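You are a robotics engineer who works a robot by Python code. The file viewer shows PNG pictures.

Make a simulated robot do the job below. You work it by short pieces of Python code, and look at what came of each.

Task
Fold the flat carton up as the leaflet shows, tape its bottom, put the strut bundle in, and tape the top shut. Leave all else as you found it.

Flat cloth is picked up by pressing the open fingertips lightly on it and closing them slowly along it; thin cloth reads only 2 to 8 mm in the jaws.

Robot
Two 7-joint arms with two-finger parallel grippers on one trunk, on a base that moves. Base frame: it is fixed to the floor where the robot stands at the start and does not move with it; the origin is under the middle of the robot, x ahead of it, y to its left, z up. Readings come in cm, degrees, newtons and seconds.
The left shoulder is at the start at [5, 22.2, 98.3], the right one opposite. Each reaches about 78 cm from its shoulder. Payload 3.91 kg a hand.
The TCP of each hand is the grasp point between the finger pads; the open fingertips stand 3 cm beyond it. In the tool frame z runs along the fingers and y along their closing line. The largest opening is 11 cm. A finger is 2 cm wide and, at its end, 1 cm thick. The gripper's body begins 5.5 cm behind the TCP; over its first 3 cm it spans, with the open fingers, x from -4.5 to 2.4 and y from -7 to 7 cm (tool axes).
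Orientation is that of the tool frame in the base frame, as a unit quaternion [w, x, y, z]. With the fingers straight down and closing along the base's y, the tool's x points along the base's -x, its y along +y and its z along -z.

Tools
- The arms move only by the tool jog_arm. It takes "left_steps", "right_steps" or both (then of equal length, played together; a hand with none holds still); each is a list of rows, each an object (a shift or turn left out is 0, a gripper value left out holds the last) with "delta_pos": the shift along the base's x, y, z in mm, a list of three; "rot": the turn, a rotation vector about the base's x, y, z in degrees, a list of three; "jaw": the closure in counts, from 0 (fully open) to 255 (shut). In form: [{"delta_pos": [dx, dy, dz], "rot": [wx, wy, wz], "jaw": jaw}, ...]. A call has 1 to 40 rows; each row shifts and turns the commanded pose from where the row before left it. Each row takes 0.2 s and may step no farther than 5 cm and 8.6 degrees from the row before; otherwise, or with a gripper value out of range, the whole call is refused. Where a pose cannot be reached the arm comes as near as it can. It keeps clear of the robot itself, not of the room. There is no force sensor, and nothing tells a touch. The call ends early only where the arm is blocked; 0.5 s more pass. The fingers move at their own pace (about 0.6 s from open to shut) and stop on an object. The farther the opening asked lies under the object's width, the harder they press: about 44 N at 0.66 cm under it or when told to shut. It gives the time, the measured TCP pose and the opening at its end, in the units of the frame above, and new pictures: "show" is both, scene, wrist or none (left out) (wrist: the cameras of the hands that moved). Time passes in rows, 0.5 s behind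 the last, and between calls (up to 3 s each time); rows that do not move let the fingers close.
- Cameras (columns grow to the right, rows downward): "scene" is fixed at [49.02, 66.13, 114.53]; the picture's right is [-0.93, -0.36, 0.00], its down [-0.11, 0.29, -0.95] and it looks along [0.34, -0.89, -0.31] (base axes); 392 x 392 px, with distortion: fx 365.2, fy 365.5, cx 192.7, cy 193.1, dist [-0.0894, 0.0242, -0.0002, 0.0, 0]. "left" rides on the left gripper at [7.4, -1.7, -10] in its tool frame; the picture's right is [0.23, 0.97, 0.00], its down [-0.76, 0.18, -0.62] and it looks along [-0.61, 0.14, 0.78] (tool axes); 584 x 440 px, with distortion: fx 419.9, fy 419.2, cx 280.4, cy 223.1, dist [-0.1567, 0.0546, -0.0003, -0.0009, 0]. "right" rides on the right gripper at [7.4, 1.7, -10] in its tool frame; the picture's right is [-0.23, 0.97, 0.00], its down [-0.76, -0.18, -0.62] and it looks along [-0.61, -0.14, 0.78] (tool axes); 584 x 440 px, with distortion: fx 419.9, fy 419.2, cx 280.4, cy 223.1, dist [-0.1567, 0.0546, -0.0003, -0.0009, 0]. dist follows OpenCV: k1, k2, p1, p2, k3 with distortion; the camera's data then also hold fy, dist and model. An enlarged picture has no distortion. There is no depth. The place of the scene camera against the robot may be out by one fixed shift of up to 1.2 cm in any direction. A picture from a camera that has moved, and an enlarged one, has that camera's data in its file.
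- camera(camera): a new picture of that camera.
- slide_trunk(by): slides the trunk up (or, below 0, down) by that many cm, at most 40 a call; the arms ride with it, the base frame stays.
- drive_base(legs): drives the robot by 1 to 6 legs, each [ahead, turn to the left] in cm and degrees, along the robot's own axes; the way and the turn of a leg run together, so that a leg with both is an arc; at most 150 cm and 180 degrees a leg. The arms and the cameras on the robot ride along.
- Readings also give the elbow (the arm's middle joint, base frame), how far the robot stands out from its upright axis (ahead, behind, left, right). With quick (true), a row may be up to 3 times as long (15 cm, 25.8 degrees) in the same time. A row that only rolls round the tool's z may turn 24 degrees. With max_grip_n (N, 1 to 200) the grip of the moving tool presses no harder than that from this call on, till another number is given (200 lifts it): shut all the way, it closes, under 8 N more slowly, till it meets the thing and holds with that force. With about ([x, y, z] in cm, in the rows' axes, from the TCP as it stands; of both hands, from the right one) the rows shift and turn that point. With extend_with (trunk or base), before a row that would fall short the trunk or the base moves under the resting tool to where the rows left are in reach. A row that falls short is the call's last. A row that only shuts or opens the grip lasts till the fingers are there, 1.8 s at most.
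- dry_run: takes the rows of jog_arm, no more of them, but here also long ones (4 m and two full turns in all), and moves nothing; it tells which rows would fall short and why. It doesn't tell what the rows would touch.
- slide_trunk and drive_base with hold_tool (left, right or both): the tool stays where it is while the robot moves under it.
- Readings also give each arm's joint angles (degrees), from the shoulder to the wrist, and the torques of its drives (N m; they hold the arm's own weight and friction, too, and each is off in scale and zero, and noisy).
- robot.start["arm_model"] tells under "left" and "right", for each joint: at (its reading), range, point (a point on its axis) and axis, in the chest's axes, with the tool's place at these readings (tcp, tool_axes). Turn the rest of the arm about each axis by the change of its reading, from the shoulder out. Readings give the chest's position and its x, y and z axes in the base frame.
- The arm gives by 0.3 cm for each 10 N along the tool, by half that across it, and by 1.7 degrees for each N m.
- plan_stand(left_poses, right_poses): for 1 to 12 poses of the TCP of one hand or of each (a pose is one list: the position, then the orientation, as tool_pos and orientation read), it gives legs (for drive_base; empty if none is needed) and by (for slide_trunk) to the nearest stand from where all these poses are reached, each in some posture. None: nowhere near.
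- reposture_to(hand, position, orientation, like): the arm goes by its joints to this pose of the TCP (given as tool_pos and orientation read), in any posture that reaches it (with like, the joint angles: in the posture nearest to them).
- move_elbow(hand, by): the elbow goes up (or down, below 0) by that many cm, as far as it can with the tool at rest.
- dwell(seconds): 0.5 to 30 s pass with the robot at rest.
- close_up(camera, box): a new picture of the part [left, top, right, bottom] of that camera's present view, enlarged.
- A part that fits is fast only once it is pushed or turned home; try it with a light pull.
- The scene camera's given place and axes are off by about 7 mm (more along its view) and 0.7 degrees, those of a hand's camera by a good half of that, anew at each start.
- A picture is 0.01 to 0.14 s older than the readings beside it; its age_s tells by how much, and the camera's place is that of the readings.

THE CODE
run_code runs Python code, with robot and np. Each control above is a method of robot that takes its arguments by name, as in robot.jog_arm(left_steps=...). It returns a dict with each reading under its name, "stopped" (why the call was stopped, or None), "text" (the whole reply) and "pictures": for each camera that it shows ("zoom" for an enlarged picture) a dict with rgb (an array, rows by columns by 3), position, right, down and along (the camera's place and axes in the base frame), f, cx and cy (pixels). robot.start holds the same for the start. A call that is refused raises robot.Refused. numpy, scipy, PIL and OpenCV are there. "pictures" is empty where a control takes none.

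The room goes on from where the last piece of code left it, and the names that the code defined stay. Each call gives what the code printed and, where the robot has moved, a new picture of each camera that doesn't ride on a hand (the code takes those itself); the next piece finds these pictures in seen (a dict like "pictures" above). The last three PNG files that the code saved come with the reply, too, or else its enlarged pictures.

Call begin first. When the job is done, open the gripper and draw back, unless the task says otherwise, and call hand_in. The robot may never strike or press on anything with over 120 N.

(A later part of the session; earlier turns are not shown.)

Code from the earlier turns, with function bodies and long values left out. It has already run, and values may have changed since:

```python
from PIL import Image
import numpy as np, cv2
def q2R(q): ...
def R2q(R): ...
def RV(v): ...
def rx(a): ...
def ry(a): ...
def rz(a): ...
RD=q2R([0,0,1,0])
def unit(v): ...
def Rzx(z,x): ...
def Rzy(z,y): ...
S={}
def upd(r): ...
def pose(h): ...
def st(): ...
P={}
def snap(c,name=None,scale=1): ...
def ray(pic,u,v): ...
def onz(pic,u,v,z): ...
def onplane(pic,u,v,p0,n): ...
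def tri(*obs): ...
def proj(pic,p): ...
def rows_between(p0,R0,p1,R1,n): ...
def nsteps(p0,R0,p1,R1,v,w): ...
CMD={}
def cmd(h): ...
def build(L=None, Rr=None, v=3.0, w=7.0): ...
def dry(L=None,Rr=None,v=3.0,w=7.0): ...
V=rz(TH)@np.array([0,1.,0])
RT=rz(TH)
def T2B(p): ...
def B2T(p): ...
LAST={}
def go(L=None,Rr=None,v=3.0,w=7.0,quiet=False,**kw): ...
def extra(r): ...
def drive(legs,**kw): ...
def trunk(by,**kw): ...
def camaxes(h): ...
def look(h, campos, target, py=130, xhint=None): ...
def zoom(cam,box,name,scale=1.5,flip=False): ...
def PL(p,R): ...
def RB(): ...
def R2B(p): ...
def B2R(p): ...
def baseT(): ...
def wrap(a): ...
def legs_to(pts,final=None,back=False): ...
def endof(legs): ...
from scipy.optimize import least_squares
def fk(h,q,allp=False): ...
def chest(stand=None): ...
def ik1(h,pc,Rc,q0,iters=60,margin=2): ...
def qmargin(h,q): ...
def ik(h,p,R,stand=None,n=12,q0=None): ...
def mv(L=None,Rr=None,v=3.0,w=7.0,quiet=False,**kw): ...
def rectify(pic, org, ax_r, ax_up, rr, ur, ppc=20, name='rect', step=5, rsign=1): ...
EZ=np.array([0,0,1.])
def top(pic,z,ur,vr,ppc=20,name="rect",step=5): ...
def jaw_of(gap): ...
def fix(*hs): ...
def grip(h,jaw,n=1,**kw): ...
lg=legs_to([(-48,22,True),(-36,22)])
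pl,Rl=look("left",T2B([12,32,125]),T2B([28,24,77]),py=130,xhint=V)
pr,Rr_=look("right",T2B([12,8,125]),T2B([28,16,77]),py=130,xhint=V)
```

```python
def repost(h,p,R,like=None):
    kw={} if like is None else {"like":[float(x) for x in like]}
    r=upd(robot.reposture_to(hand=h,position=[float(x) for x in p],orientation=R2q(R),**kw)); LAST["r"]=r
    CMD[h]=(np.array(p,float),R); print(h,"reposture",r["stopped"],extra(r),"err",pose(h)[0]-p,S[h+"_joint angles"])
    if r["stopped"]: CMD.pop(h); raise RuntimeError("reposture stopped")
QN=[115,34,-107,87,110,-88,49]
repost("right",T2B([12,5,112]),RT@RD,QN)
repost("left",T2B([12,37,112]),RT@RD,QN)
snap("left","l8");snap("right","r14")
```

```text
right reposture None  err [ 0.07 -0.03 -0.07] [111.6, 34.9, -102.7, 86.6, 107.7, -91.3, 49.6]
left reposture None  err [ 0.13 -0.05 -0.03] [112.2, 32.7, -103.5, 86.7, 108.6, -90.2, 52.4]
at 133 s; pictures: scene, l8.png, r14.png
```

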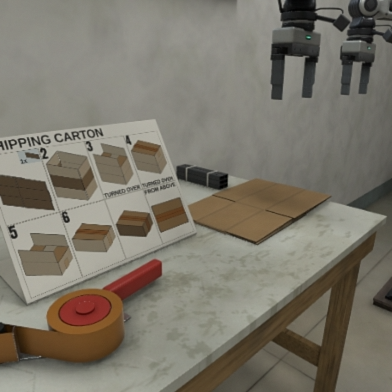

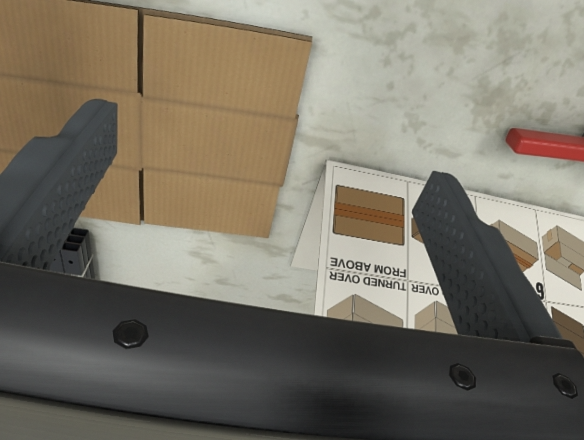

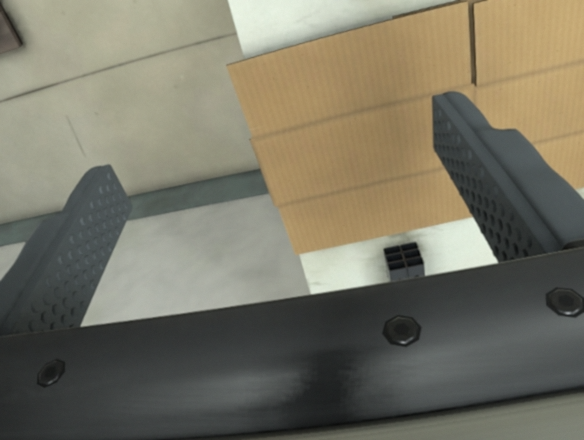

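```python
top(P["l8"],77.5,(12,50),(-4,48),18,"a")
top(P["r14"],77.5,(12,50),(-4,48),18,"b")
for a,b in [((142,95),(474,85)),((139,13),(472,2))]:
    p,e=tri((P["l8"],*a),(P["r14"],*b)); print(B2T(p),e)
```

```text
[24.74 24.17 77.5 ] [0.1, 0.1]
[15.65 23.57 78.3 ] [0.18, 0.18]
at 133 s; pictures: a.png, b.png
```

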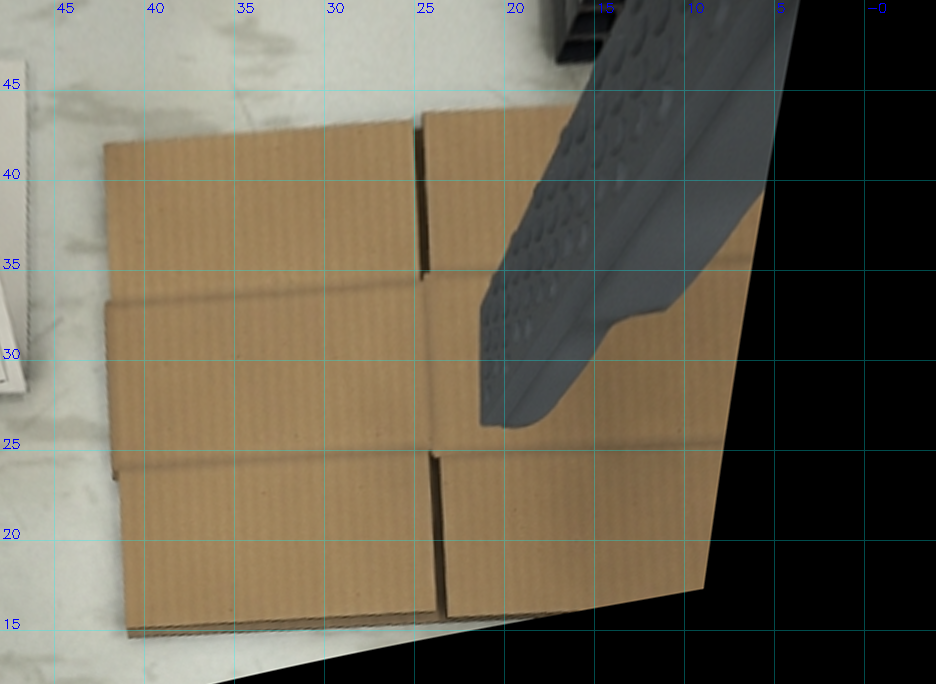

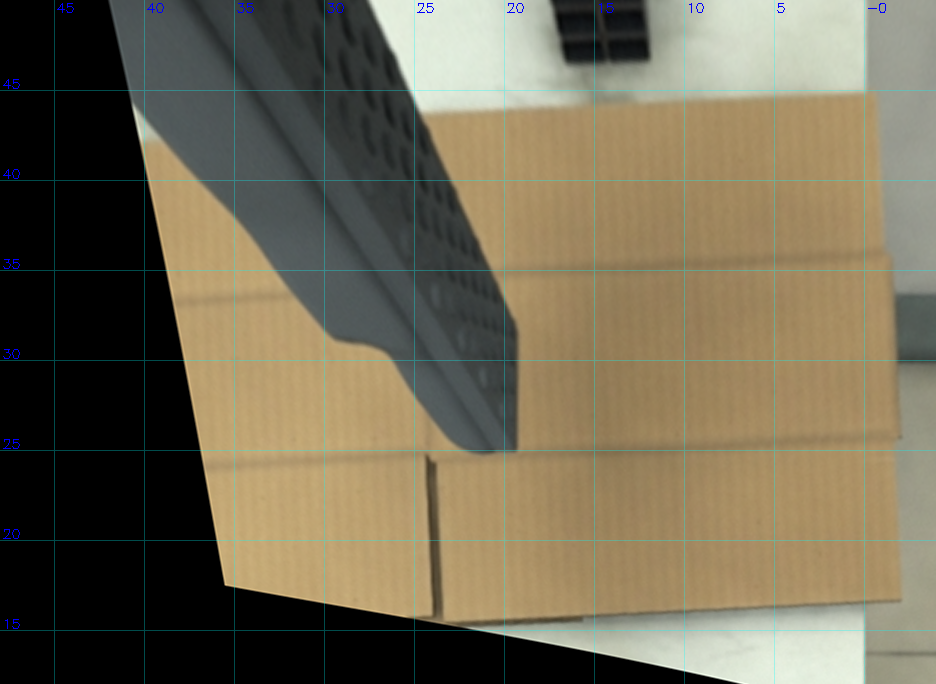

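```python
trunk(-15)
p,R=look("left",T2B([-8,32,84]),T2B([16,26,77.5]),py=120,xhint=V)
print(B2T(p),RT.T@R)
mv(L=[(p+[0,0,8],R),(p,R)])
snap("left","l9")
z=zoom("left",[100,40,480,200],"a",flip=True)
z=zoom("scene",[240,180,340,260],"b")
st()
```

```text
chest [6.63, -6.48, 106.0] stopped None 
[ 4.31 29.61 83.41] [[-0.61  0.32  0.72]
 [ 0.13  0.94 -0.3 ]
 [-0.78 -0.09 -0.62]]
left at [ 47.2  -16.52  83.05] err [ 0.08 -0.04 -0.36] rot err [ 0.02 -0.02  0.08] gap 11.01
left p [ 47.2  -16.52  83.05] x [-0.5   0.37 -0.78] y [ 0.68  0.73 -0.09] z [ 0.54 -0.57 -0.62] gap 11.01 
   q [90.7, 40.9, -117.2, 134.8, 15.5, -66.8, 102.7] el [49.24, 18.21, 104.73]
right p [ 43.93 -42.1   97.01] x [-0.91  0.41  0.  ] y [ 0.41  0.91 -0.  ] z [-0.  0. -1.] gap 10.96 
   q [112.3, 34.7, -103.0, 86.5, 108.3, -91.4, 49.5] el [17.38, -52.59, 114.78]
t 138.0 base [6.51, -6.71, -24.8] chest [6.63, -6.44, 105.49] stopped None
at 138 s; pictures: scene, l9.png, a.png, b.png
```

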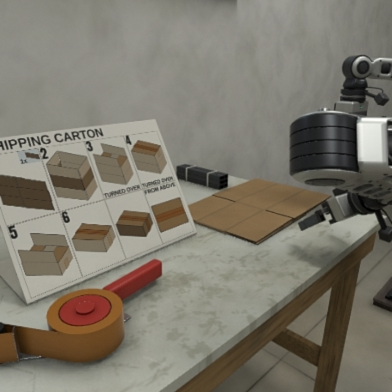

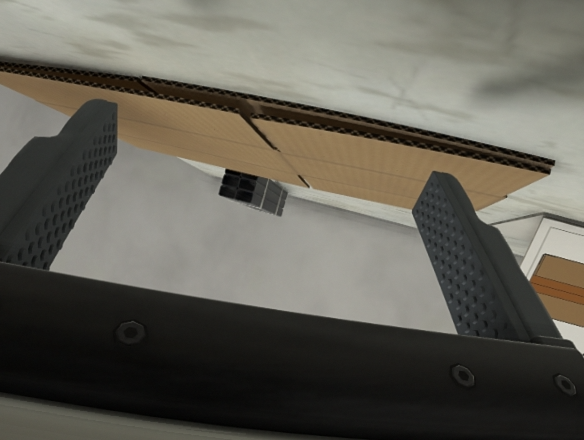

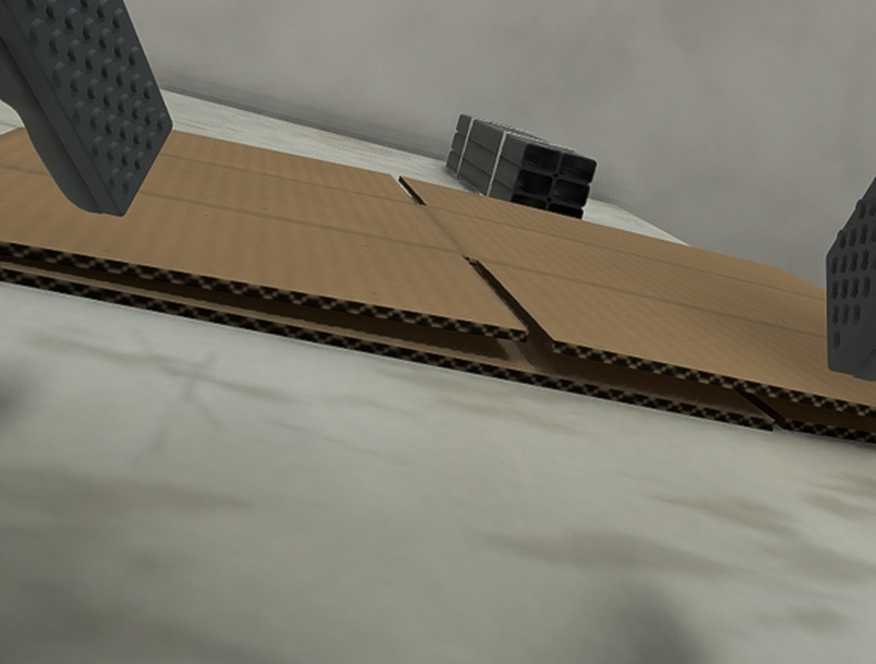

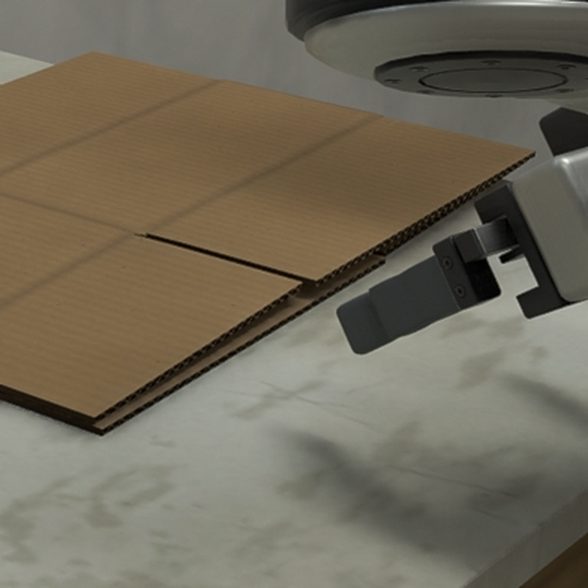

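```python
e_dir=unit(RT@np.array([-1.6,43,0])); e0=T2B([16.55,0,0])
zz=zoom("left",[0,20,584,220],"c",flip=True)
rectify(P["a"],e0,e_dir,EZ,(32,12),(75,80),45,"b",step=1)
rectify(P["l9"],e0,e_dir,EZ,(44,-3),(74,82),20,"c",step=2)
```

```text
at 138 s; pictures: b.png, c.png
```

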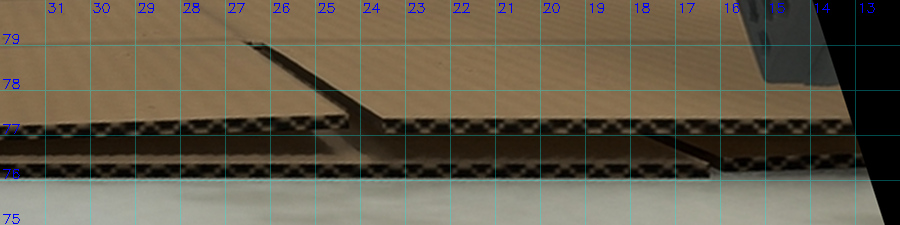

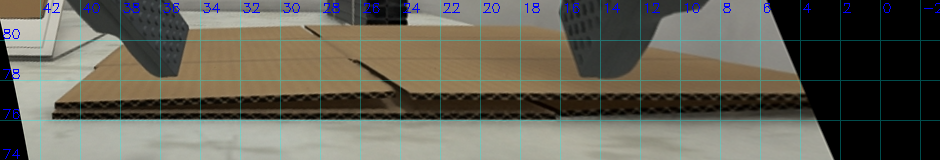

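```python
mv(L=[(T2B([3,36,92]),RT@ry(-15)@RD,255)],Rr=[(T2B([3,5,95]),RT@ry(-15)@RD,255)])
drive([[9,0]])
mv(L=[(T2B([8,36,81]),RT@RD)],v=2)
fix("left")
for z_ in (80,79.7,79.4,79.1,78.8,78.6):
    go(L=[(T2B([8,36,z_]),RT@RD)],quiet=True)
    print(z_,pose("left")[0][2],round(pose("left")[0][2]-z_,2),S["chest position"][2],S["left_joint torques"])
    if pose("left")[0][2]-z_>0.45: break
mv(L=[(T2B([8,36,85]),RT@RD)],v=2)
```

```text
left at [ 48.83 -10.2   91.89] err [ 0.28 -0.08 -0.11] rot err [-0.17 -0.14 -0.31] gap 0.0
right at [ 35.76 -38.55  95.05] err [-0.03 -0.17  0.05] rot err [ 0.15 -0.2  -0.13] gap 0.01
base 14.65 -10.29 -25.0 table [-27.83  21.9 ] -0.6999999999999993 stopped None 
left at [ 53.12 -12.24  81.08] err [ 0.01 -0.06  0.08] rot err [ 0.11 -0.02 -0.05] gap 0.0
left at [ 53.13 -12.2   80.92] err [ 0.02 -0.02 -0.08] rot err [ 0.11 -0.02 -0.05] gap 0.0
80 79.9 -0.1 105.68 [6.43, -0.92, 5.07, -0.1, -0.15, 0.23, -0.15]
79.7 79.66 -0.04 105.68 [6.38, -0.61, 5.36, 0.24, -0.22, 0.12, -0.15]
79.4 79.43 0.03 105.68 [6.57, -0.63, 5.53, -0.26, -0.22, 0.2, -0.12]
79.1 78.99 -0.11 105.68 [6.59, -0.87, 5.14, 0.08, -0.21, 0.19, -0.12]
78.8 78.95 0.15 105.69 [5.31, -0.32, 3.62, 0.42, -0.32, 0.49, -0.08]
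78.6 78.95 0.35 105.6 [3.39, -1.12, 2.26, -0.65, -0.4, 0.65, -0.17]
left at [ 53.21 -12.26  85.02] err [ 0.1  -0.08  0.02] rot err [0.   0.   0.06] gap 0.0
at 147 s; pictures: scene
```

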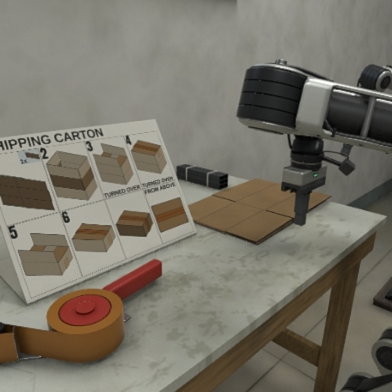

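```python
ZT=76.0
def TP(tip,R): return (T2B(tip)-R[:,2]*3,R)
def tipT(h):
    p,R=pose(h); return B2T(p+3*R[:,2])
def force(h,t0,t1=None):
    q=S[h+"_joint angles"]; p,R,pts,axs=fk(h,q,True)
    J=np.cross(axs,(p-pts)/100)
    d=np.array(t1 if t1 is not None else S[h+"_joint torques"])-np.array(t0)
    F=np.linalg.lstsq(J,-d,rcond=None)[0]
    return RT.T@(chest()[1]@F)
Rh=RT@ry(-25)@RD
mv(L=[TP([25,33,85],Rh),TP([45.5,33,81],Rh)],Rr=[TP([25,4,85],Rh),TP([47.3,4,81],Rh)])
fix("left","right")
snap("left","l10");snap("right","r15")
z=zoom("scene",[170,130,340,300],"b")
st()
```

```text
DRY: left hand would fall short: row 14 (row 14: the arm is stretched; short by 1.1 cm and 0.0 degrees; no clear posture reaches the last pose from here; it does with the base 10.0 cm ahead and 0.0 to the left; it does with the tool turned by [-12.0, -27.0, 0.0] degrees about the base axes; with extend_with the robot looks for a place from which the rows are in reach)
right hand would fall short: row 14 (row 14: the arm is stretched; short by 2.5 cm and 0.0 degrees; no clear posture reaches the last pose from here; it does with the base 10.0 cm ahead and 0.0 to the left; it does with the tool turned by [-12.0, -27.0, 0.0] degrees about the base axes; with extend_with the robot looks for a place from which the rows are in reach)
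Traceback (most recent call last):
  File "code41", line 13, in <module>
    mv(L=[TP([25,33,85],Rh),TP([45.5,33,81],Rh)],Rr=[TP([25,4,85],Rh),TP([47.3,4,81],Rh)])
    ~~^^^^^^^^^^^^^^^^^^^^^^^^^^^^^^^^^^^^^^^^^^^^^^^^^^^^^^^^^^^^^^^^^^^^^^^^^^^^^^^^^^^^
  File "code21", line 11, in mv
    print("DRY:",r["text"]); raise RuntimeError("dry run failed")
                             ^^^^^^^^^^^^^^^^^^^^^^^^^^^^^^^^^^^^
RuntimeError: dry run failed
at 147 s; pictures: scene
```

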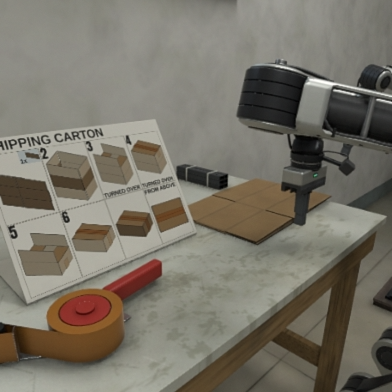

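```python
drive([[3,0]])
Rh=RT@ry(-33)@RD
mv(L=[TP([25,33,85],Rh),TP([45.5,33,81],Rh)],Rr=[TP([25,4,85],Rh),TP([47.3,4,81],Rh)])
fix("left","right")
snap("left","l10");snap("right","r15")
z=zoom("scene",[170,130,340,300],"b")
st()
```

```text
base 17.45 -11.57 -24.8 table [-24.75  21.88] -0.5 stopped None 
left at [ 84.52 -29.64  83.78] err [-0.04  0.04  0.26] rot err [-0.04  0.22  0.19] gap 0.0
right at [ 74.61 -57.02  83.65] err [ 0.34 -0.17  0.13] rot err [-0.03 -0.12  0.35] gap 0.01
left at [ 84.53 -29.64  83.38] err [-0.03  0.04 -0.14] rot err [-0.01 -0.42 -0.36] gap 0.0
right at [ 74.19 -56.84  83.49] err [-0.08  0.01 -0.03] rot err [-0.1  -0.17 -0.3 ] gap 0.01
left p [ 84.53 -29.64  83.38] x [-0.76  0.35 -0.55] y [0.42 0.91 0.  ] z [ 0.5  -0.23 -0.83] gap 0.0 
   q [90.7, 12.3, -108.0, 50.6, 77.1, -51.9, 48.1] el [60.21, -1.7, 105.79]
right p [ 74.19 -56.84  83.49] x [-0.76  0.35 -0.55] y [ 0.42  0.91 -0.  ] z [ 0.5  -0.23 -0.84] gap 0.01 
   q [90.1, 16.2, -108.1, 44.7, 83.9, -48.8, 36.0] el [36.59, -51.78, 105.05]
t 152.3 base [17.46, -11.58, -24.8] chest [17.52, -11.52, 105.8] stopped None
at 152 s; pictures: scene, l10.png, r15.png, b.png
```

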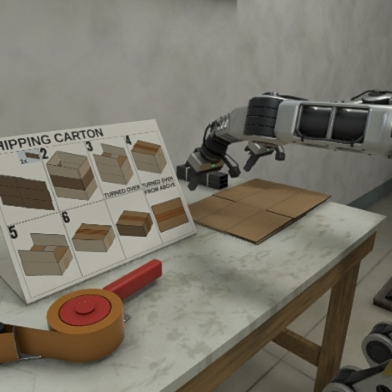

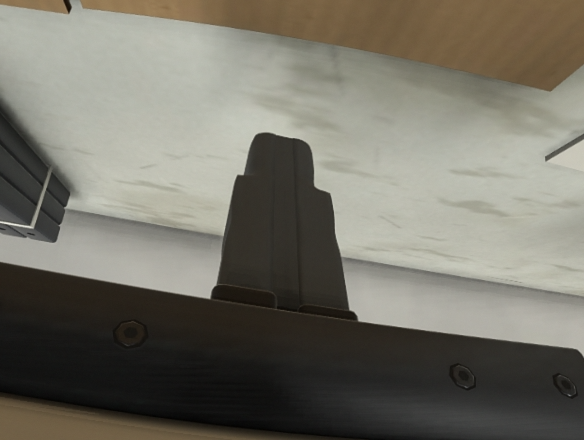

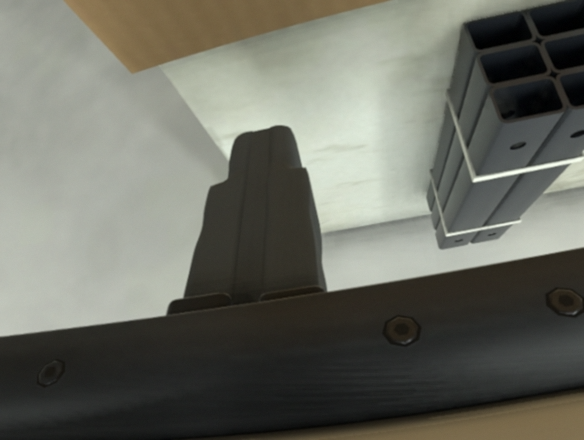

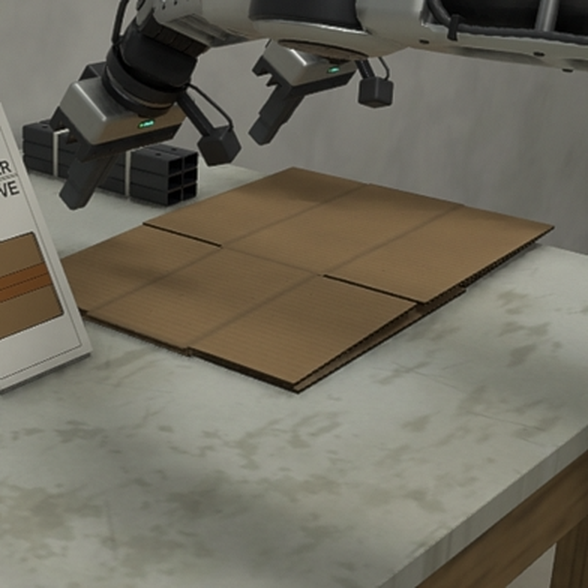

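```python
print(B2T(onz(P["l10"],300,43,77.0)),B2T(onz(P["r15"],250,38,77.3)),B2T(onz(P["r15"],132,72,77.3)),B2T(onz(P["l10"],551,91,76.65)))
mv(L=[TP([45.5,33,76.85],Rh)],Rr=[TP([47.3,4,76.9],Rh)],v=1.2)
print(tipT("left"),tipT("right"))
mv(L=[TP([38,34,76.85],Rh)],Rr=[TP([38,5,76.9],Rh)],v=0.8)
print(tipT("left"),tipT("right"))
```

```text
[44.15 32.95 77.  ] [44.74  3.89 77.3 ] [44.86 -0.58 77.3 ] [43.37 43.16 76.65]
left at [ 84.55 -29.47  79.2 ] err [-0.01  0.21 -0.17] rot err [-0.02 -0.3  -0.26] gap 0.0
right at [ 74.05 -56.92  79.55] err [-0.22 -0.07  0.13] rot err [-0.1  -0.17 -0.3 ] gap 0.01
[45.42 33.18 76.69] [47.14  3.83 77.04]
left at [ 78.16 -25.63  79.26] err [ 0.02  0.05 -0.11] rot err [-0.12 -0.28 -0.29] gap 0.0
right at [ 66.   -51.99  79.49] err [-0.2   0.12  0.07] rot err [-0.1  -0.17 -0.3 ] gap 0.01
[38.02 34.05 76.75] [37.78  5.02 76.98]
at 156 s; pictures: scene
```

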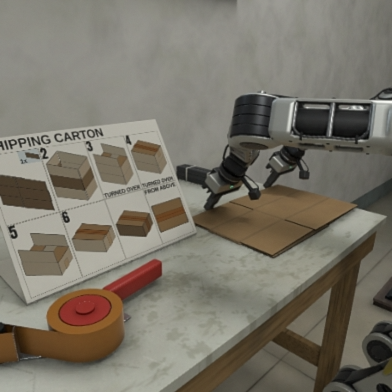

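```python
mv(L=[TP([29.3,34,76.85],Rh)],Rr=[TP([29.3,5,76.9],Rh)],v=0.8)
mv(L=[TP([31,34,77.2],Rh),TP([33,34,85],Rh),(T2B([8,37,105]),RT@ry(12)@RD,0)],Rr=[TP([31,5,77.2],Rh),TP([33,5,85],Rh),(T2B([8,5,105]),RT@ry(12)@RD,0)],v=3)
snap("left","l11");snap("right","r16")
st()
```

```text
left at [ 70.18 -22.17  79.27] err [-0.03 -0.07 -0.1 ] rot err [-0.12 -0.28 -0.29] gap 0.0
right at [ 58.07 -48.45  79.61] err [-0.2   0.08  0.19] rot err [-0.26 -0.25 -0.21] gap 0.01
left at [ 53.62 -11.38 104.79] err [ 0.1  -0.11 -0.21] rot err [-0.01 -0.37 -0.44] gap 11.03
right at [ 39.8  -40.52 104.96] err [-0.55 -0.08 -0.04] rot err [-0.09  0.23 -0.18] gap 10.99
left p [ 53.62 -11.38 104.79] x [-0.89  0.41  0.2 ] y [0.42 0.91 0.  ] z [-0.18  0.09 -0.98] gap 11.03 
   q [121.1, 42.5, -93.2, 109.9, 129.0, -103.0, 71.2] el [57.09, 15.6, 117.85]
right p [ 39.8  -40.52 104.96] x [-0.89  0.41  0.21] y [ 0.41  0.91 -0.  ] z [-0.19  0.08 -0.98] gap 10.99 
   q [122.9, 46.3, -94.7, 111.5, 129.5, -104.1, 68.7] el [21.27, -60.0, 118.03]
t 162.2 base [17.46, -11.58, -24.8] chest [17.45, -11.39, 106.09] stopped None
at 162 s; pictures: scene, l11.png, r16.png
```

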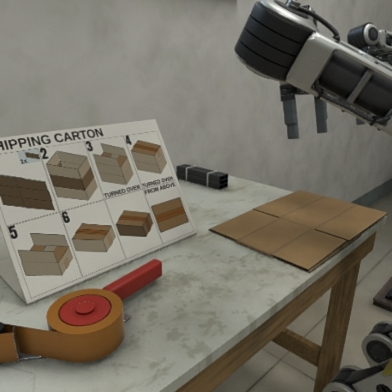

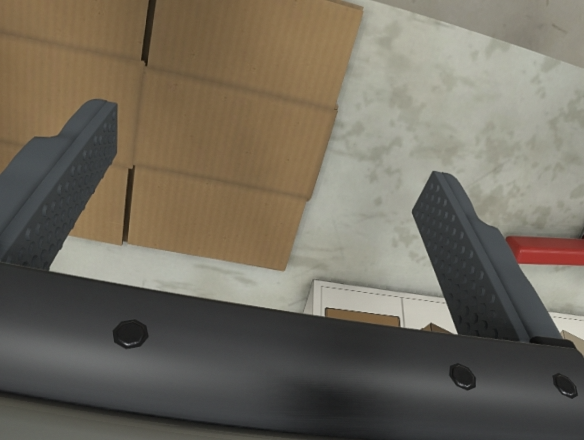

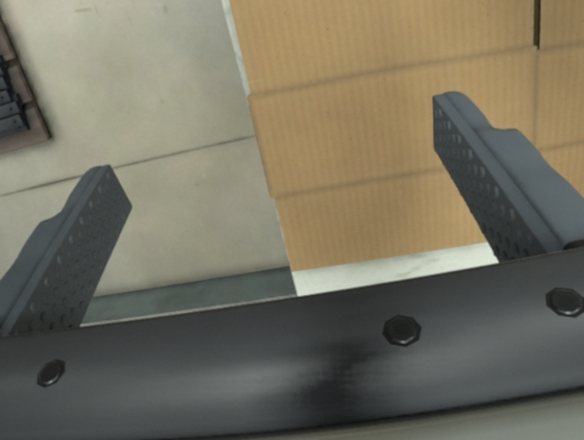

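```python
import re
names=[k for k in P if re.fullmatch(r"[lr]\d+",k)]+["s0"]
sift=cv2.SIFT_create(contrastThreshold=0.008)
def camof(k): return {"l":"left","r":"right","s":"scene"}[k[0]]
F={}
clahe=cv2.createCLAHE(3.0,(6,6))
for k in names:
    im=P[k]["rgb"]; gr=cv2.cvtColor(im,cv2.COLOR_RGB2GRAY)
    hsv=cv2.cvtColor(im,cv2.COLOR_RGB2HSV)
    m=((cv2.GaussianBlur(gr,(9,9),0)>95)&(cv2.GaussianBlur(hsv[...,1],(15,15),0)<60)).astype(np.uint8)*255
    m=cv2.erode(m,np.ones((9,9),np.uint8))
    kp,de=sift.detectAndCompute(clahe.apply(gr),m)
    if de is None: continue
    rays=np.array([ray(P[k],*p_.pt)[1] for p_ in kp])
    F[k]=(np.array([p_.pt for p_ in kp]),de,rays)
bf=cv2.BFMatcher(); M=[]
ks=list(F)
for i,a in enumerate(ks):
    for b in ks[i+1:]:
        oa,ob=P[a]["position"],P[b]["position"]
        if np.linalg.norm(oa-ob)<5 or len(F[a][1])<3 or len(F[b][1])<3: continue
        n=0
        for m1,m2 in bf.knnMatch(F[a][1],F[b][1],k=2):
            if m1.distance>0.75*m2.distance: continue
            da,db=F[a][2][m1.queryIdx],F[b][2][m1.trainIdx]
            if da[2]>-0.1 or db[2]>-0.1: continue
            pa=oa+da*(ZT-oa[2])/da[2]; pb=ob+db*(ZT-ob[2])/db[2]
            t=B2T(pa)
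            if np.linalg.norm(pa-pb)<2.5 and 0.5<t[0]<72 and 0.5<t[1]<128 and not(27<t[0] and 45<t[1]<92):
                M.append((a,b,da,db)); n+=1
        if n>=5: print(a,b,n,end="; ")
print(len(M))
```

```text
l0 l1 112; l0 r1 20; l0 r3 20; l0 l8 20; l0 l11 44; r0 r1 13; r0 r3 7; l1 r1 65; l1 l2 112; l1 r2 53; l1 r3 56; l1 r4 53; l1 l6 18; l1 r6 67; l1 r7 7; l1 l8 166; l1 l11 129; r1 r2 11; r1 r3 60; r1 l8 7; r1 r14 6; l2 r2 6; l2 l3 46; l2 r4 65; l2 l6 32; l2 r6 54; l2 r7 10; l2 l8 24; l2 l11 23; l2 s0 8; r2 r4 5; r2 r6 21; r2 l8 43; r2 r14 6; r2 l11 12; l3 r4 17; r3 l8 6; l4 l5 9; r4 r6 13; r4 r7 11; r4 l8 42; r4 l11 42; r4 s0 52; l5 r5 23; l5 r7 7; l6 l8 11; l6 l11 25; l6 s0 7; r6 r7 8; r6 l8 11; r6 l11 8; r13 l8 6; r13 l11 7; l8 l11 183; l11 s0 5; 1954
at 162 s; pictures: none, as the robot has not moved
```

```python
cams=["left","right","scene"]
def Rc(pic):
    A=np.c_[pic["right"],pic["down"],pic["along"]]; u_,s_,vt=np.linalg.svd(A); return u_@vt
def corr_pts(x,key,d):
    i=cams.index(camof(key)); t=x[6*i:6*i+3]; dr=RV(x[6*i+3:6*i+6]); R=Rc(P[key])
    o=P[key]["position"]+R@t; dd=d@(R@dr@R.T).T
    zt=ZT
    return o+dd*((zt-o[2])/dd[:,2])[:,None], (zt-o[2])/dd[:,2], dd
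G={}
for a,b,da,db in M: G.setdefault((a,b),[]).append((da,db))
G={k:(np.array([x[0] for x in v_]),np.array([x[1] for x in v_])) for k,v_ in G.items() if len(v_)>=5}
def res(x,raw=False):
    out=[]
    for (a,b),(da,db) in G.items():
        pa,la,_=corr_pts(x,a,da); pb,lb,_=corr_pts(x,b,db)
        w_=1/(0.1+0.002*(la+lb))/np.sqrt(max(1,len(da)/8))
        out.append(((pa-pb)[:,:2]*(1 if raw else w_[:,None])).ravel())
    if raw: return np.concatenate(out)
    return np.r_[np.concatenate(out),x/np.tile([.4,.4,.4,.4,.4,.4],3)/np.repeat([1,1,2],6)]
x0=np.zeros(18); so=least_squares(res,x0,loss="soft_l1")
XC=so.x; print(XC.reshape(3,6))
print(np.median(np.abs(res(x0,True))),np.median(np.abs(res(XC,True))))
for (a,b),(da,db) in list(G.items())[:60]:
    print(a,b,np.median(corr_pts(XC,a,da)[0]-corr_pts(XC,b,db)[0],axis=0)[:2],end="; ")
```

```text
[[-0.07 -0.13  0.19 -0.38  0.32 -0.07]
 [ 0.27  0.25  0.61 -0.07  0.03 -0.13]
 [-0.19  0.53  0.26 -0.25  0.19 -0.33]]
0.22305498262082502 0.09484404516769018
l0 l1 [ 0.06 -0.02]; l0 r1 [0.07 0.19]; l0 r3 [-0.1   0.08]; l0 l8 [0.01 0.11]; l0 l11 [-0.01 -0.11]; r0 r1 [0.18 0.17]; r0 r3 [0.13 0.15]; l1 r1 [-0.01  0.18]; l1 l2 [-0.04  0.17]; l1 r2 [ 0.03 -0.1 ]; l1 r3 [-0.16  0.09]; l1 r4 [0.04 0.02]; l1 l6 [-0.02 -0.  ]; l1 r6 [0.01 0.08]; l1 r7 [0.03 0.05]; l1 l8 [-0.04  0.14]; l1 l11 [-0.11 -0.08]; r1 r2 [-0.04 -0.24]; r1 r3 [-0.12 -0.08]; r1 l8 [-0.07 -0.06]; r1 r14 [ 0.05 -0.09]; l2 r2 [ 0.02 -0.18]; l2 l3 [ 0.21 -0.16]; l2 r4 [ 0.13 -0.11]; l2 l6 [ 0.06 -0.23]; l2 r6 [ 0.04 -0.09]; l2 r7 [ 0.09 -0.13]; l2 l8 [ 0.03 -0.  ]; l2 l11 [-0.08 -0.28]; l2 s0 [ 0.01 -0.11]; r2 r4 [0.01 0.05]; r2 r6 [-0.05  0.15]; r2 l8 [-0.03  0.23]; r2 r14 [0.06 0.2 ]; r2 l11 [-0.1  0.1]; l3 r4 [-0.12  0.05]; r3 l8 [0.12 0.04]; l4 l5 [-0.28  0.27]; r4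 r6 [-0.04  0.04]; r4 r7 [-0.04  0.03]; r4 l8 [-0.01  0.12]; r4 l11 [-0.12 -0.1 ]; r4 s0 [-0.07 -0.01]; l5 r5 [-0.08  0.09]; l5 r7 [ 0.19 -0.02]; l6 l8 [-0.03  0.15]; l6 l11 [-0.11 -0.12]; l6 s0 [-0.01  0.08]; r6 r7 [ 0.05 -0.05]; r6 l8 [-0.03  0.1 ]; r6 l11 [ 0.   -0.23]; r13 l8 [0.11 0.15]; r13 l11 [ 0.04 -0.11]; l8 l11 [-0.09 -0.23]; l11 s0 [ 0.07 -0.  ];
at 162 s; pictures: none, as the robot has not moved
```

```python
def calib(pic,c):
    pic=dict(pic); i=cams.index(c); R=Rc(pic); R2=R@RV(XC[6*i+3:6*i+6])
    pic["position"]=np.array(pic["position"])+R@XC[6*i:6*i+3]; pic["right"],pic["down"],pic["along"]=R2.T
    return pic
for k in names: P[k]=calib(P[k],camof(k))
def finish(pic,name,scale,flip):
    im=Image.fromarray(pic["rgb"]); W,H=im.size
    if scale!=1:
        im=im.resize((int(W*scale),int(H*scale)),Image.LANCZOS)
        pic["f"]=pic["f"]*scale; pic["cx"]=(pic["cx"]+.5)*scale-.5; pic["cy"]=(pic["cy"]+.5)*scale-.5
        if "fy" in pic: pic["fy"]=pic["fy"]*scale
    if flip:
        im=im.rotate(180); pic["right"]=-pic["right"]; pic["down"]=-pic["down"]
        pic["cx"]=im.width-1-pic["cx"]; pic["cy"]=im.height-1-pic["cy"]
        if "dist" in pic: pic["dist"]=np.array(pic["dist"])*[1,1,-1,-1,1]
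    pic["rgb"]=np.array(im)
    if name: im.save(name+".png"); P[name]=pic
    return pic
def snap(c,name=None,scale=1,flip=None):
    pic=calib(robot.camera(camera=c)["pictures"][c],c)
    if flip is None: flip=pic["down"][2]>0
    return finish(pic,name,scale,flip)
def zoom(c,box,name,scale=1.5,flip=False):
    # box is given in the (possibly flipped) picture
    if flip: box=[584-box[2],440-box[3],584-box[0],440-box[1]]
    pic=calib(robot.close_up(camera=c,box=[int(b) for b in box])["pictures"]["zoom"],c)
    return finish(pic,name,scale,flip)
top(P["l11"],76.7,(-3,32),(20,50),20,"a")
top(P["r16"],77.3,(-3,32),(-5,30),20,"b")
```

```text
at 162 s; pictures: a.png, b.png
```

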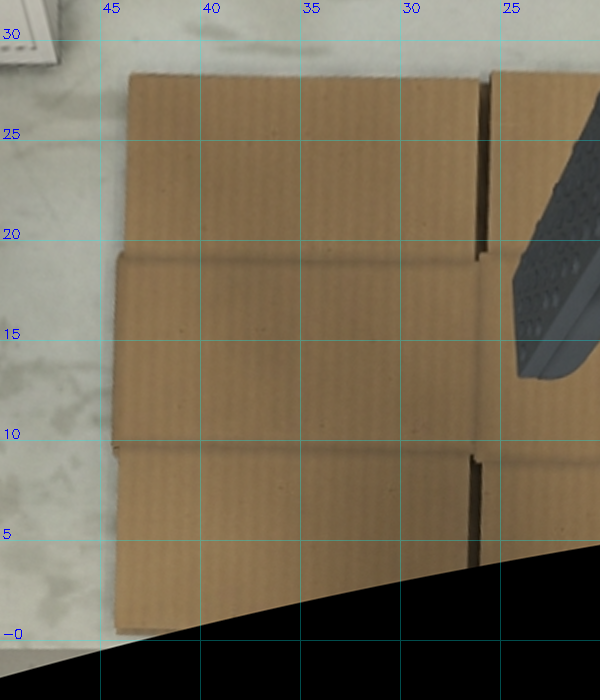

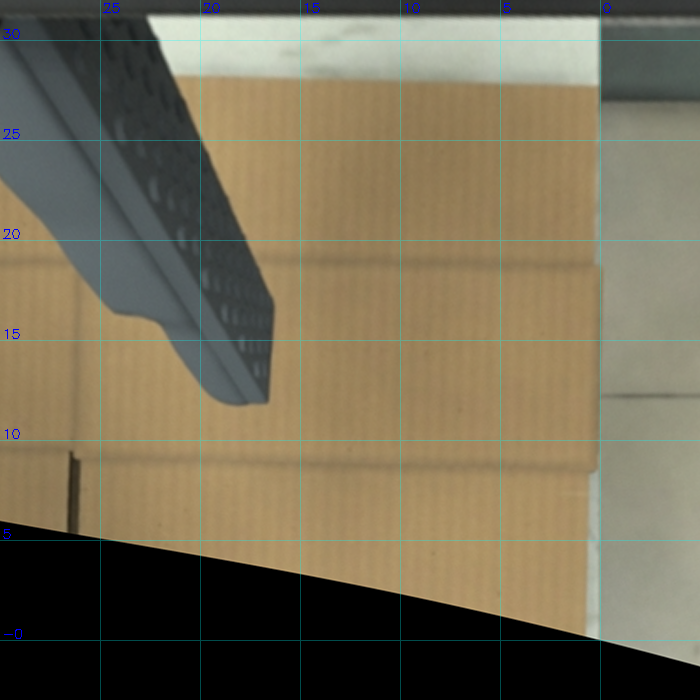

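```python
RL=RT@rz(-91)@RD; RR=RT@rz(89)@RD
j5=jaw_of(5.0)
mv(L=[(TP([14.4,47,88],RL)[0],RL,j5),TP([14.4,47,79],RL)],Rr=[(TP([13.6,-7,88],RR)[0],RR,j5),TP([13.6,-7,80],RR)])
fix("left","right")
mv(L=[TP([14.4,47,76.15],RL)],Rr=[TP([13.6,-7,74.5],RR)],v=1.5)
fix("left","right")
mv(L=[TP([14.4,42.7,76.15],RL)],v=0.7)
st()
snap("left","l12");snap("right","r17")
```

```text
left at [63.47 -4.98 81.88] err [ 0.   -0.19 -0.12] rot err [-0.09  0.35  0.14] gap 4.99
right at [ 40.02 -53.64  83.42] err [-0.49  0.04  0.42] rot err [-0.13 -0.22 -0.28] gap 5.04
left at [63.54 -4.75 82.  ] err [0.07 0.04 0.  ] rot err [ 0.03 -0.26 -0.37] gap 4.99
right at [ 40.64 -53.82  82.68] err [ 0.13 -0.14 -0.32] rot err [-0.34  0.33  0.14] gap 5.04
left at [63.36 -4.82 79.06] err [-0.11 -0.03 -0.09] rot err [ 0.12 -0.19 -0.37] gap 4.99
right at [ 40.75 -53.71  77.25] err [ 0.24 -0.03 -0.25] rot err [-0.34  0.33  0.14] gap 5.04
left at [63.49 -4.63 79.17] err [0.02 0.16 0.02] rot err [-0.42 -0.4   0.14] gap 4.99
right at [ 40.48 -53.83  77.5 ] err [-0.03 -0.15  0.  ] rot err [ 0.41 -0.01  0.23] gap 5.04
left at [61.89 -8.73 79.2 ] err [ 0.19 -0.02  0.05] rot err [-0.42 -0.4   0.14] gap 4.99
left p [61.89 -8.73 79.2 ] x [ 0.43  0.91 -0.  ] y [ 0.91 -0.43  0.01] z [ 0.01 -0.01 -1.  ] gap 4.99 
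   q [85.1, 53.9, -99.5, 114.6, 81.3, -78.7, -28.6] el [58.26, 19.87, 103.7]
right p [ 40.49 -53.83  77.51] x [-0.42 -0.91 -0.01] y [-0.91  0.42  0.  ] z [ 0.    0.01 -1.  ] gap 5.04 
   q [83.5, 65.7, -101.1, 113.0, 81.0, -75.2, -40.9] el [14.37, -62.95, 104.05]
t 170.6 base [17.46, -11.58, -24.8] chest [17.5, -11.28, 105.92] stopped None
at 171 s; pictures: scene, l12.png, r17.png
```

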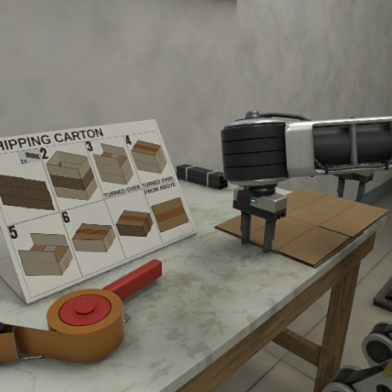

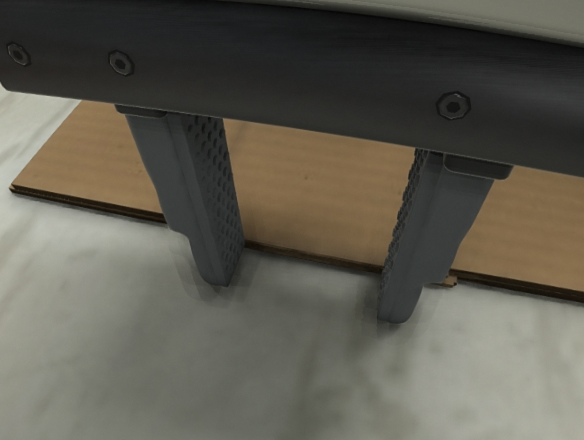

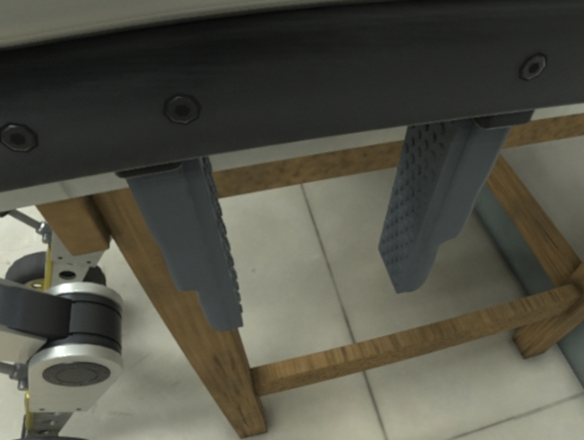

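```python
def tq(h,n=2):
    a=[S[h+"_joint torques"]]
    for i in range(n-1):
        upd(robot.dwell(seconds=0.5)); a.append(S[h+"_joint torques"])
    return np.mean(a,axis=0)
mv(Rr=[TP([13.6,-4.3,74.5],RR)],v=1)
t0={h:tq(h,3) for h in("left","right")}
for v_ in (-3.8,-3.5,-3.2,-2.9,-2.6):
    go(Rr=[TP([13.6,v_,74.5],RR)],quiet=True)
    Fl,Fr=force("left",t0["left"]),force("right",t0["right"])
    print(v_,tipT("left"),tipT("right"),"F",Fl,Fr)
    if Fr[1]<-5: break
snap("left","l12");snap("right","r17")
```

```text
right at [ 41.65 -51.22  77.44] err [ 0.02 -0.   -0.06] rot err [ 0.47 -0.11 -0.02] gap 5.04
-3.8 [14.6  42.74 76.19] [13.55 -3.76 74.46] F [ 0.33 -0.13 -0.64] [-0.43 -1.93  1.61]
-3.5 [14.6  42.75 76.19] [13.62 -3.59 74.47] F [0.04 0.35 0.24] [-0.68 -0.57  1.13]
-3.2 [14.6  42.75 76.19] [13.61 -3.18 74.52] F [-0.12  0.52 -0.12] [ 0.01 -1.51  0.86]
-2.9 [14.58 42.88 76.16] [13.54 -2.93 74.37] F [-0.2   3.05  0.05] [-1.22 -5.55  3.19]
at 176 s; pictures: scene, l12.png, r17.png
```

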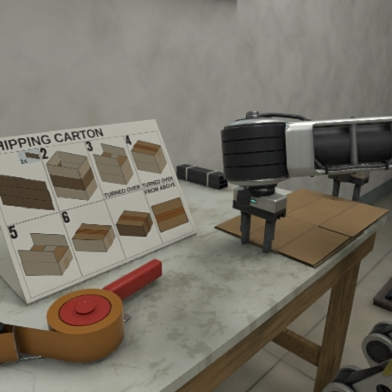

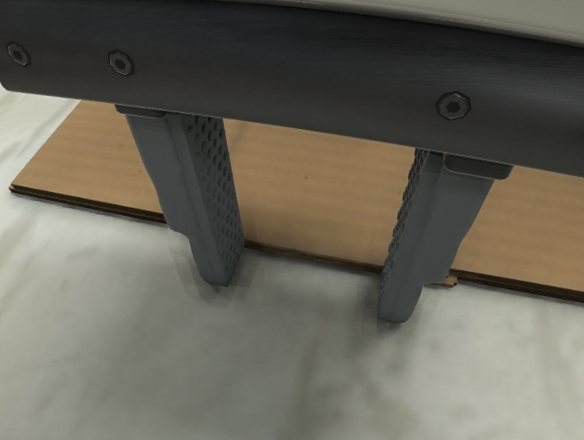

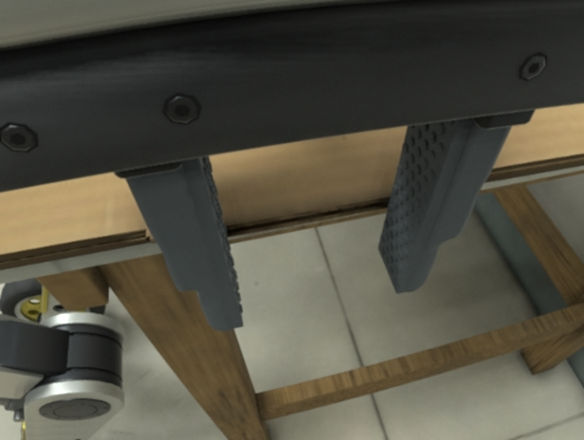

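```python
for v_,z_ in ((-2.6,74.6),(-2.4,75.6),(-2.1,76.6),(-1.8,77.0),(-1.5,77.3)):
    go(Rr=[TP([13.6,v_,z_],RR)],quiet=True,v=0.5)
    Fl,Fr=force("left",t0["left"]),force("right",t0["right"])
    print(v_,tipT("left"),tipT("right"),"F",Fl,Fr)
    if Fr[1]<-25: break
snap("left","l12");snap("right","r17")
```

```text
-2.6 [14.65 43.1  76.14] [13.57 -2.94 74.5 ] F [-0.93  9.83 -0.15] [-2.98 -9.32  0.9 ]
-2.4 [14.64 43.18 76.14] [13.53 -2.69 75.37] F [-1.6  10.36  1.96] [ -2.59 -11.87   0.87]
-2.1 [14.6  43.25 76.07] [13.44 -2.51 76.4 ] F [-2.3  15.26  1.78] [ -3.24 -15.35   3.87]
-1.8 [14.59 43.28 76.07] [13.43 -2.39 76.82] F [-1.48 14.91  0.71] [ -4.54 -17.9    6.22]
-1.5 [14.56 43.49 76.14] [13.56 -2.33 77.01] F [-0.92 16.89  1.58] [ -4.05 -21.99   4.13]
at 179 s; pictures: scene, l12.png, r17.png
```

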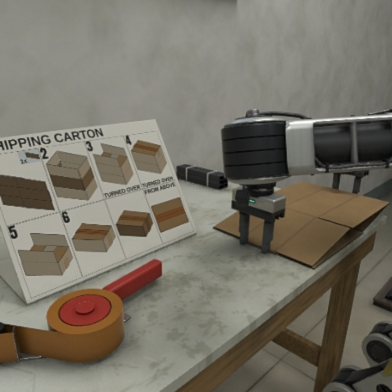

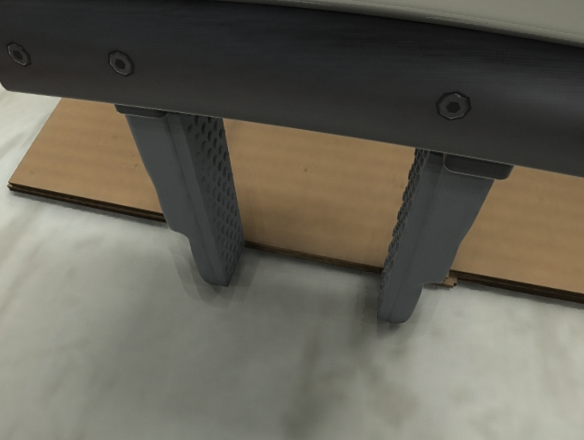

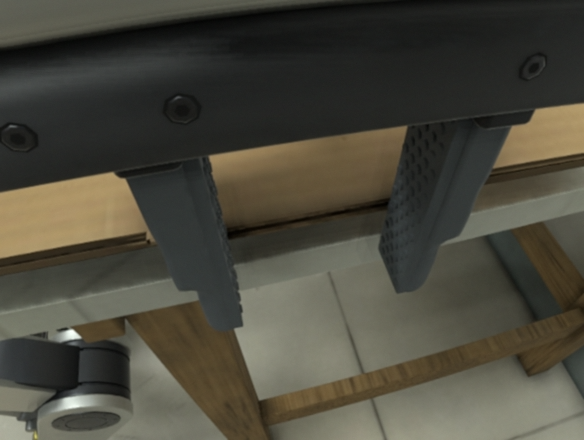

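```python
def arc(th,pre,ex): return [13.6,-3.1+17.8*(1-np.cos(np.radians(th)))+pre,73.75+17.8*np.sin(np.radians(th))+ex]
for th,pre in ((14,1.3),(19,1.1),(25,0.9),(33,0.7)):
    go(Rr=[TP(arc(th,pre,0.6),RR)],quiet=True,v=0.5)
    Fl,Fr=force("left",t0["left"]),force("right",t0["right"])
    print(th,np.array(arc(th,pre,0.6)),tipT("left"),tipT("right"),"F",Fl,Fr)
    if Fr[1]<-35: break
snap("left","l12");snap("right","r17")
```

```text
14 [13.6  -1.27 78.66] [14.57 43.54 76.14] [13.41 -1.89 78.51] F [-3.25 19.6   2.83] [ -5.19 -20.81   4.83]
19 [13.6  -1.03 80.15] [14.57 43.47 76.14] [13.44 -1.49 80.06] F [-2.56 17.5   2.89] [ -1.49 -14.79   2.42]
25 [13.6  -0.53 81.87] [14.53 43.32 76.27] [13.53 -1.07 81.73] F [-1.77 14.68  1.61] [ -1.91 -13.16   3.12]
33 [13.6   0.47 84.04] [14.63 43.33 76.21] [13.39  0.01 83.92] F [-1.22 13.02  1.32] [ -5.22 -13.58   3.79]
at 184 s; pictures: scene, l12.png, r17.png
```

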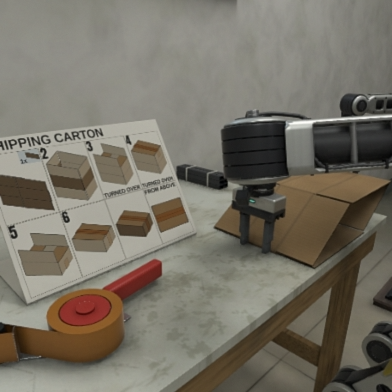

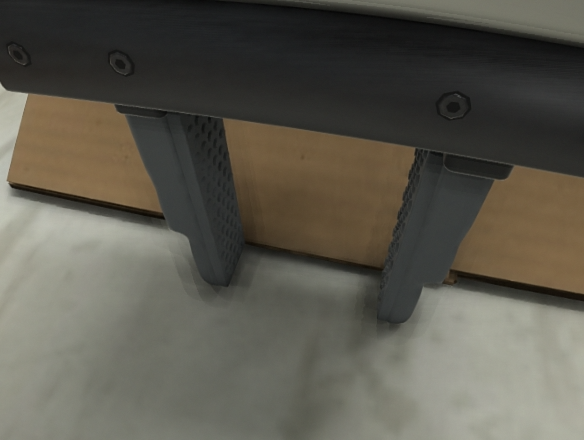

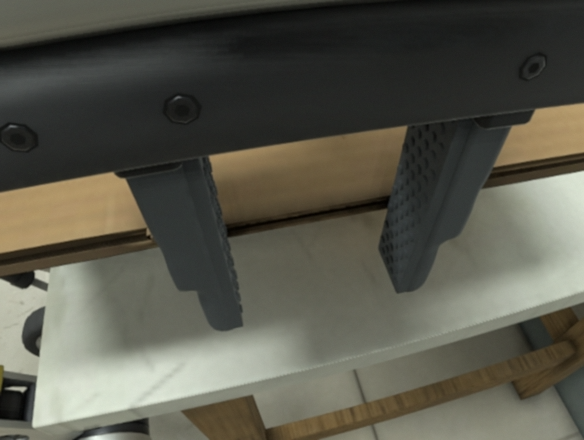

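```python
for th,pre in ((42,0.6),(50,0.5),(57,0.4),(52,0.2),(47,0.1),(42,0.0),(37,0),(32,0)):
    go(Rr=[TP(arc(th,pre,0.4),RR)],quiet=True,v=0.7)
    Fl,Fr=force("left",t0["left"]),force("right",t0["right"])
    print(th,np.array(arc(th,pre,0.4)),tipT("left"),tipT("right"),"F",Fl,Fr)
    if th==57: snap("scene","a",2)
    if Fl[1]<1.5: break
snap("right","r17")
```

```text
42 [13.6   2.07 86.06] [14.64 43.34 76.18] [13.49  1.79 86.08] F [-1.32 12.76  0.58] [ -4.38 -15.18   7.52]
50 [13.6   3.76 87.79] [14.63 43.16 76.19] [13.37  3.54 87.73] F [-2.63  7.76  0.09] [ -3.71 -10.12   2.43]
57 [13.6   5.41 89.08] [14.51 43.07 76.02] [13.34  5.19 89.02] F [-1.06  5.94 -0.66] [-3.59 -7.68  0.41]
52 [13.6   3.94 88.18] [14.5  43.04 76.05] [13.35  3.71 88.07] F [-0.86  3.42 -1.06] [-4.2  -6.17  1.91]
47 [13.6   2.66 87.17] [14.6  42.85 76.25] [13.53  2.5  87.15] F [-1.13  3.74 -0.05] [-2.97 -4.18 -0.69]
42 [13.6   1.47 86.06] [14.6  42.82 76.27] [13.34  1.39 85.76] F [-0.61  1.15  0.07] [-3.56 -3.61  1.45]
at 190 s; pictures: scene, a.png, r17.png
```

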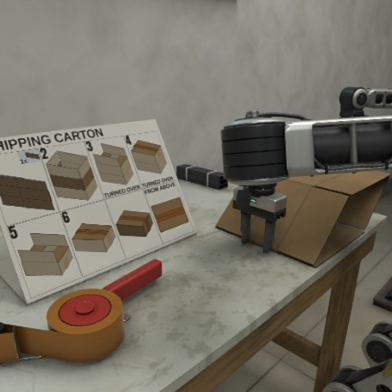

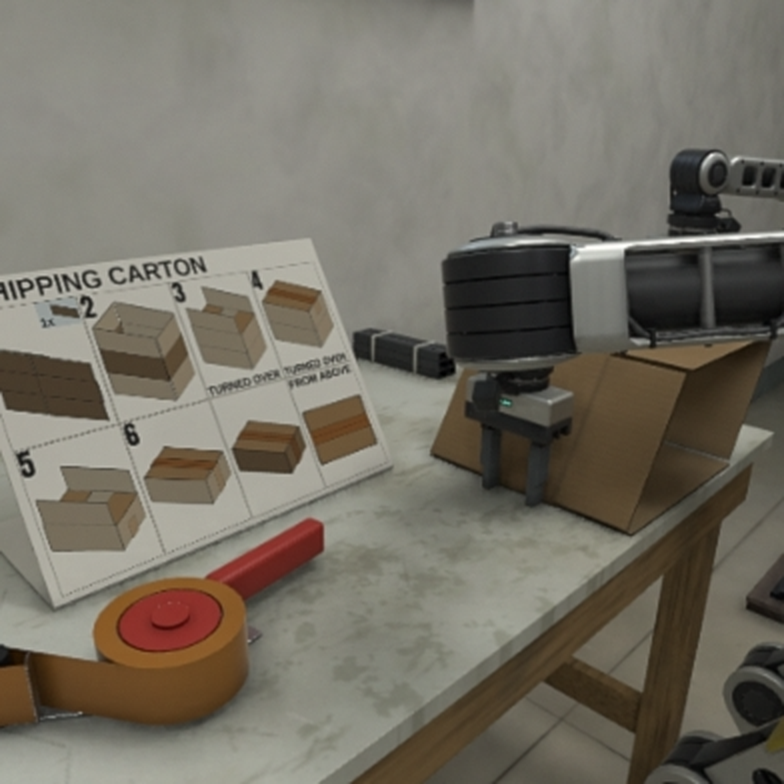

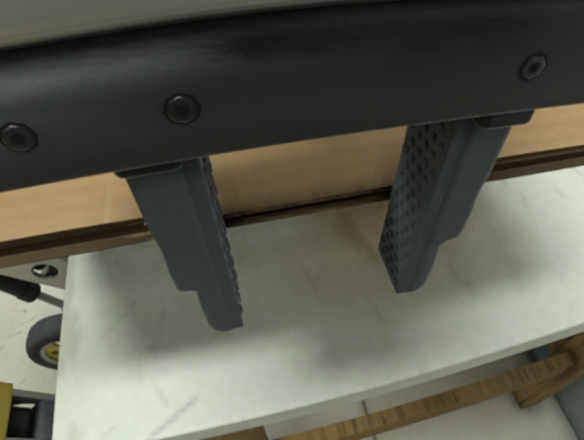

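```python
RL2=RT@rz(-91)@ry(-48)@RD
print(RT.T@RL2)
mv(L=[TP([14.4,44.5,77],RL),TP([14.4,45,79],RL),TP([14.4,45,79],RL2),TP([14.4,44.5,77.3],RL2)],v=1.5,w=6)
fix("left")
mv(L=[TP([14.4,42.6,76.95],RL2)],v=1)
st()
snap("left","l12")
```

```text
[[ 0.01  1.   -0.01]
 [ 0.67 -0.02 -0.74]
 [-0.74  0.   -0.67]]
left at [63.49 -4.91 79.44] err [0.1  0.14 0.13] rot err [ 0.09 -0.09 -0.15] gap 4.99
left at [63.4  -4.97 79.29] err [ 0.01  0.08 -0.02] rot err [-0.13  0.42  0.45] gap 4.99
left at [62.92 -6.72 79.03] err [0.31 0.06 0.07] rot err [-0.28  0.45  0.46] gap 5.0
left p [62.92 -6.72 79.03] x [ 0.28  0.6  -0.75] y [ 0.91 -0.42 -0.01] z [-0.32 -0.68 -0.66] gap 5.0 
   q [70.8, 71.5, -94.3, 101.1, 132.0, -53.2, -85.4] el [52.71, 27.56, 101.91]
right p [ 43.73 -45.92  88.8 ] x [-0.43 -0.9  -0.01] y [-0.9   0.43  0.  ] z [ 0.    0.01 -1.  ] gap 5.05 
   q [95.8, 54.8, -93.4, 118.4, 93.7, -89.3, -26.0] el [20.16, -62.16, 107.62]
t 194.6 base [17.46, -11.57, -24.8] chest [17.39, -11.35, 106.21] stopped None
at 195 s; pictures: scene, l12.png
```

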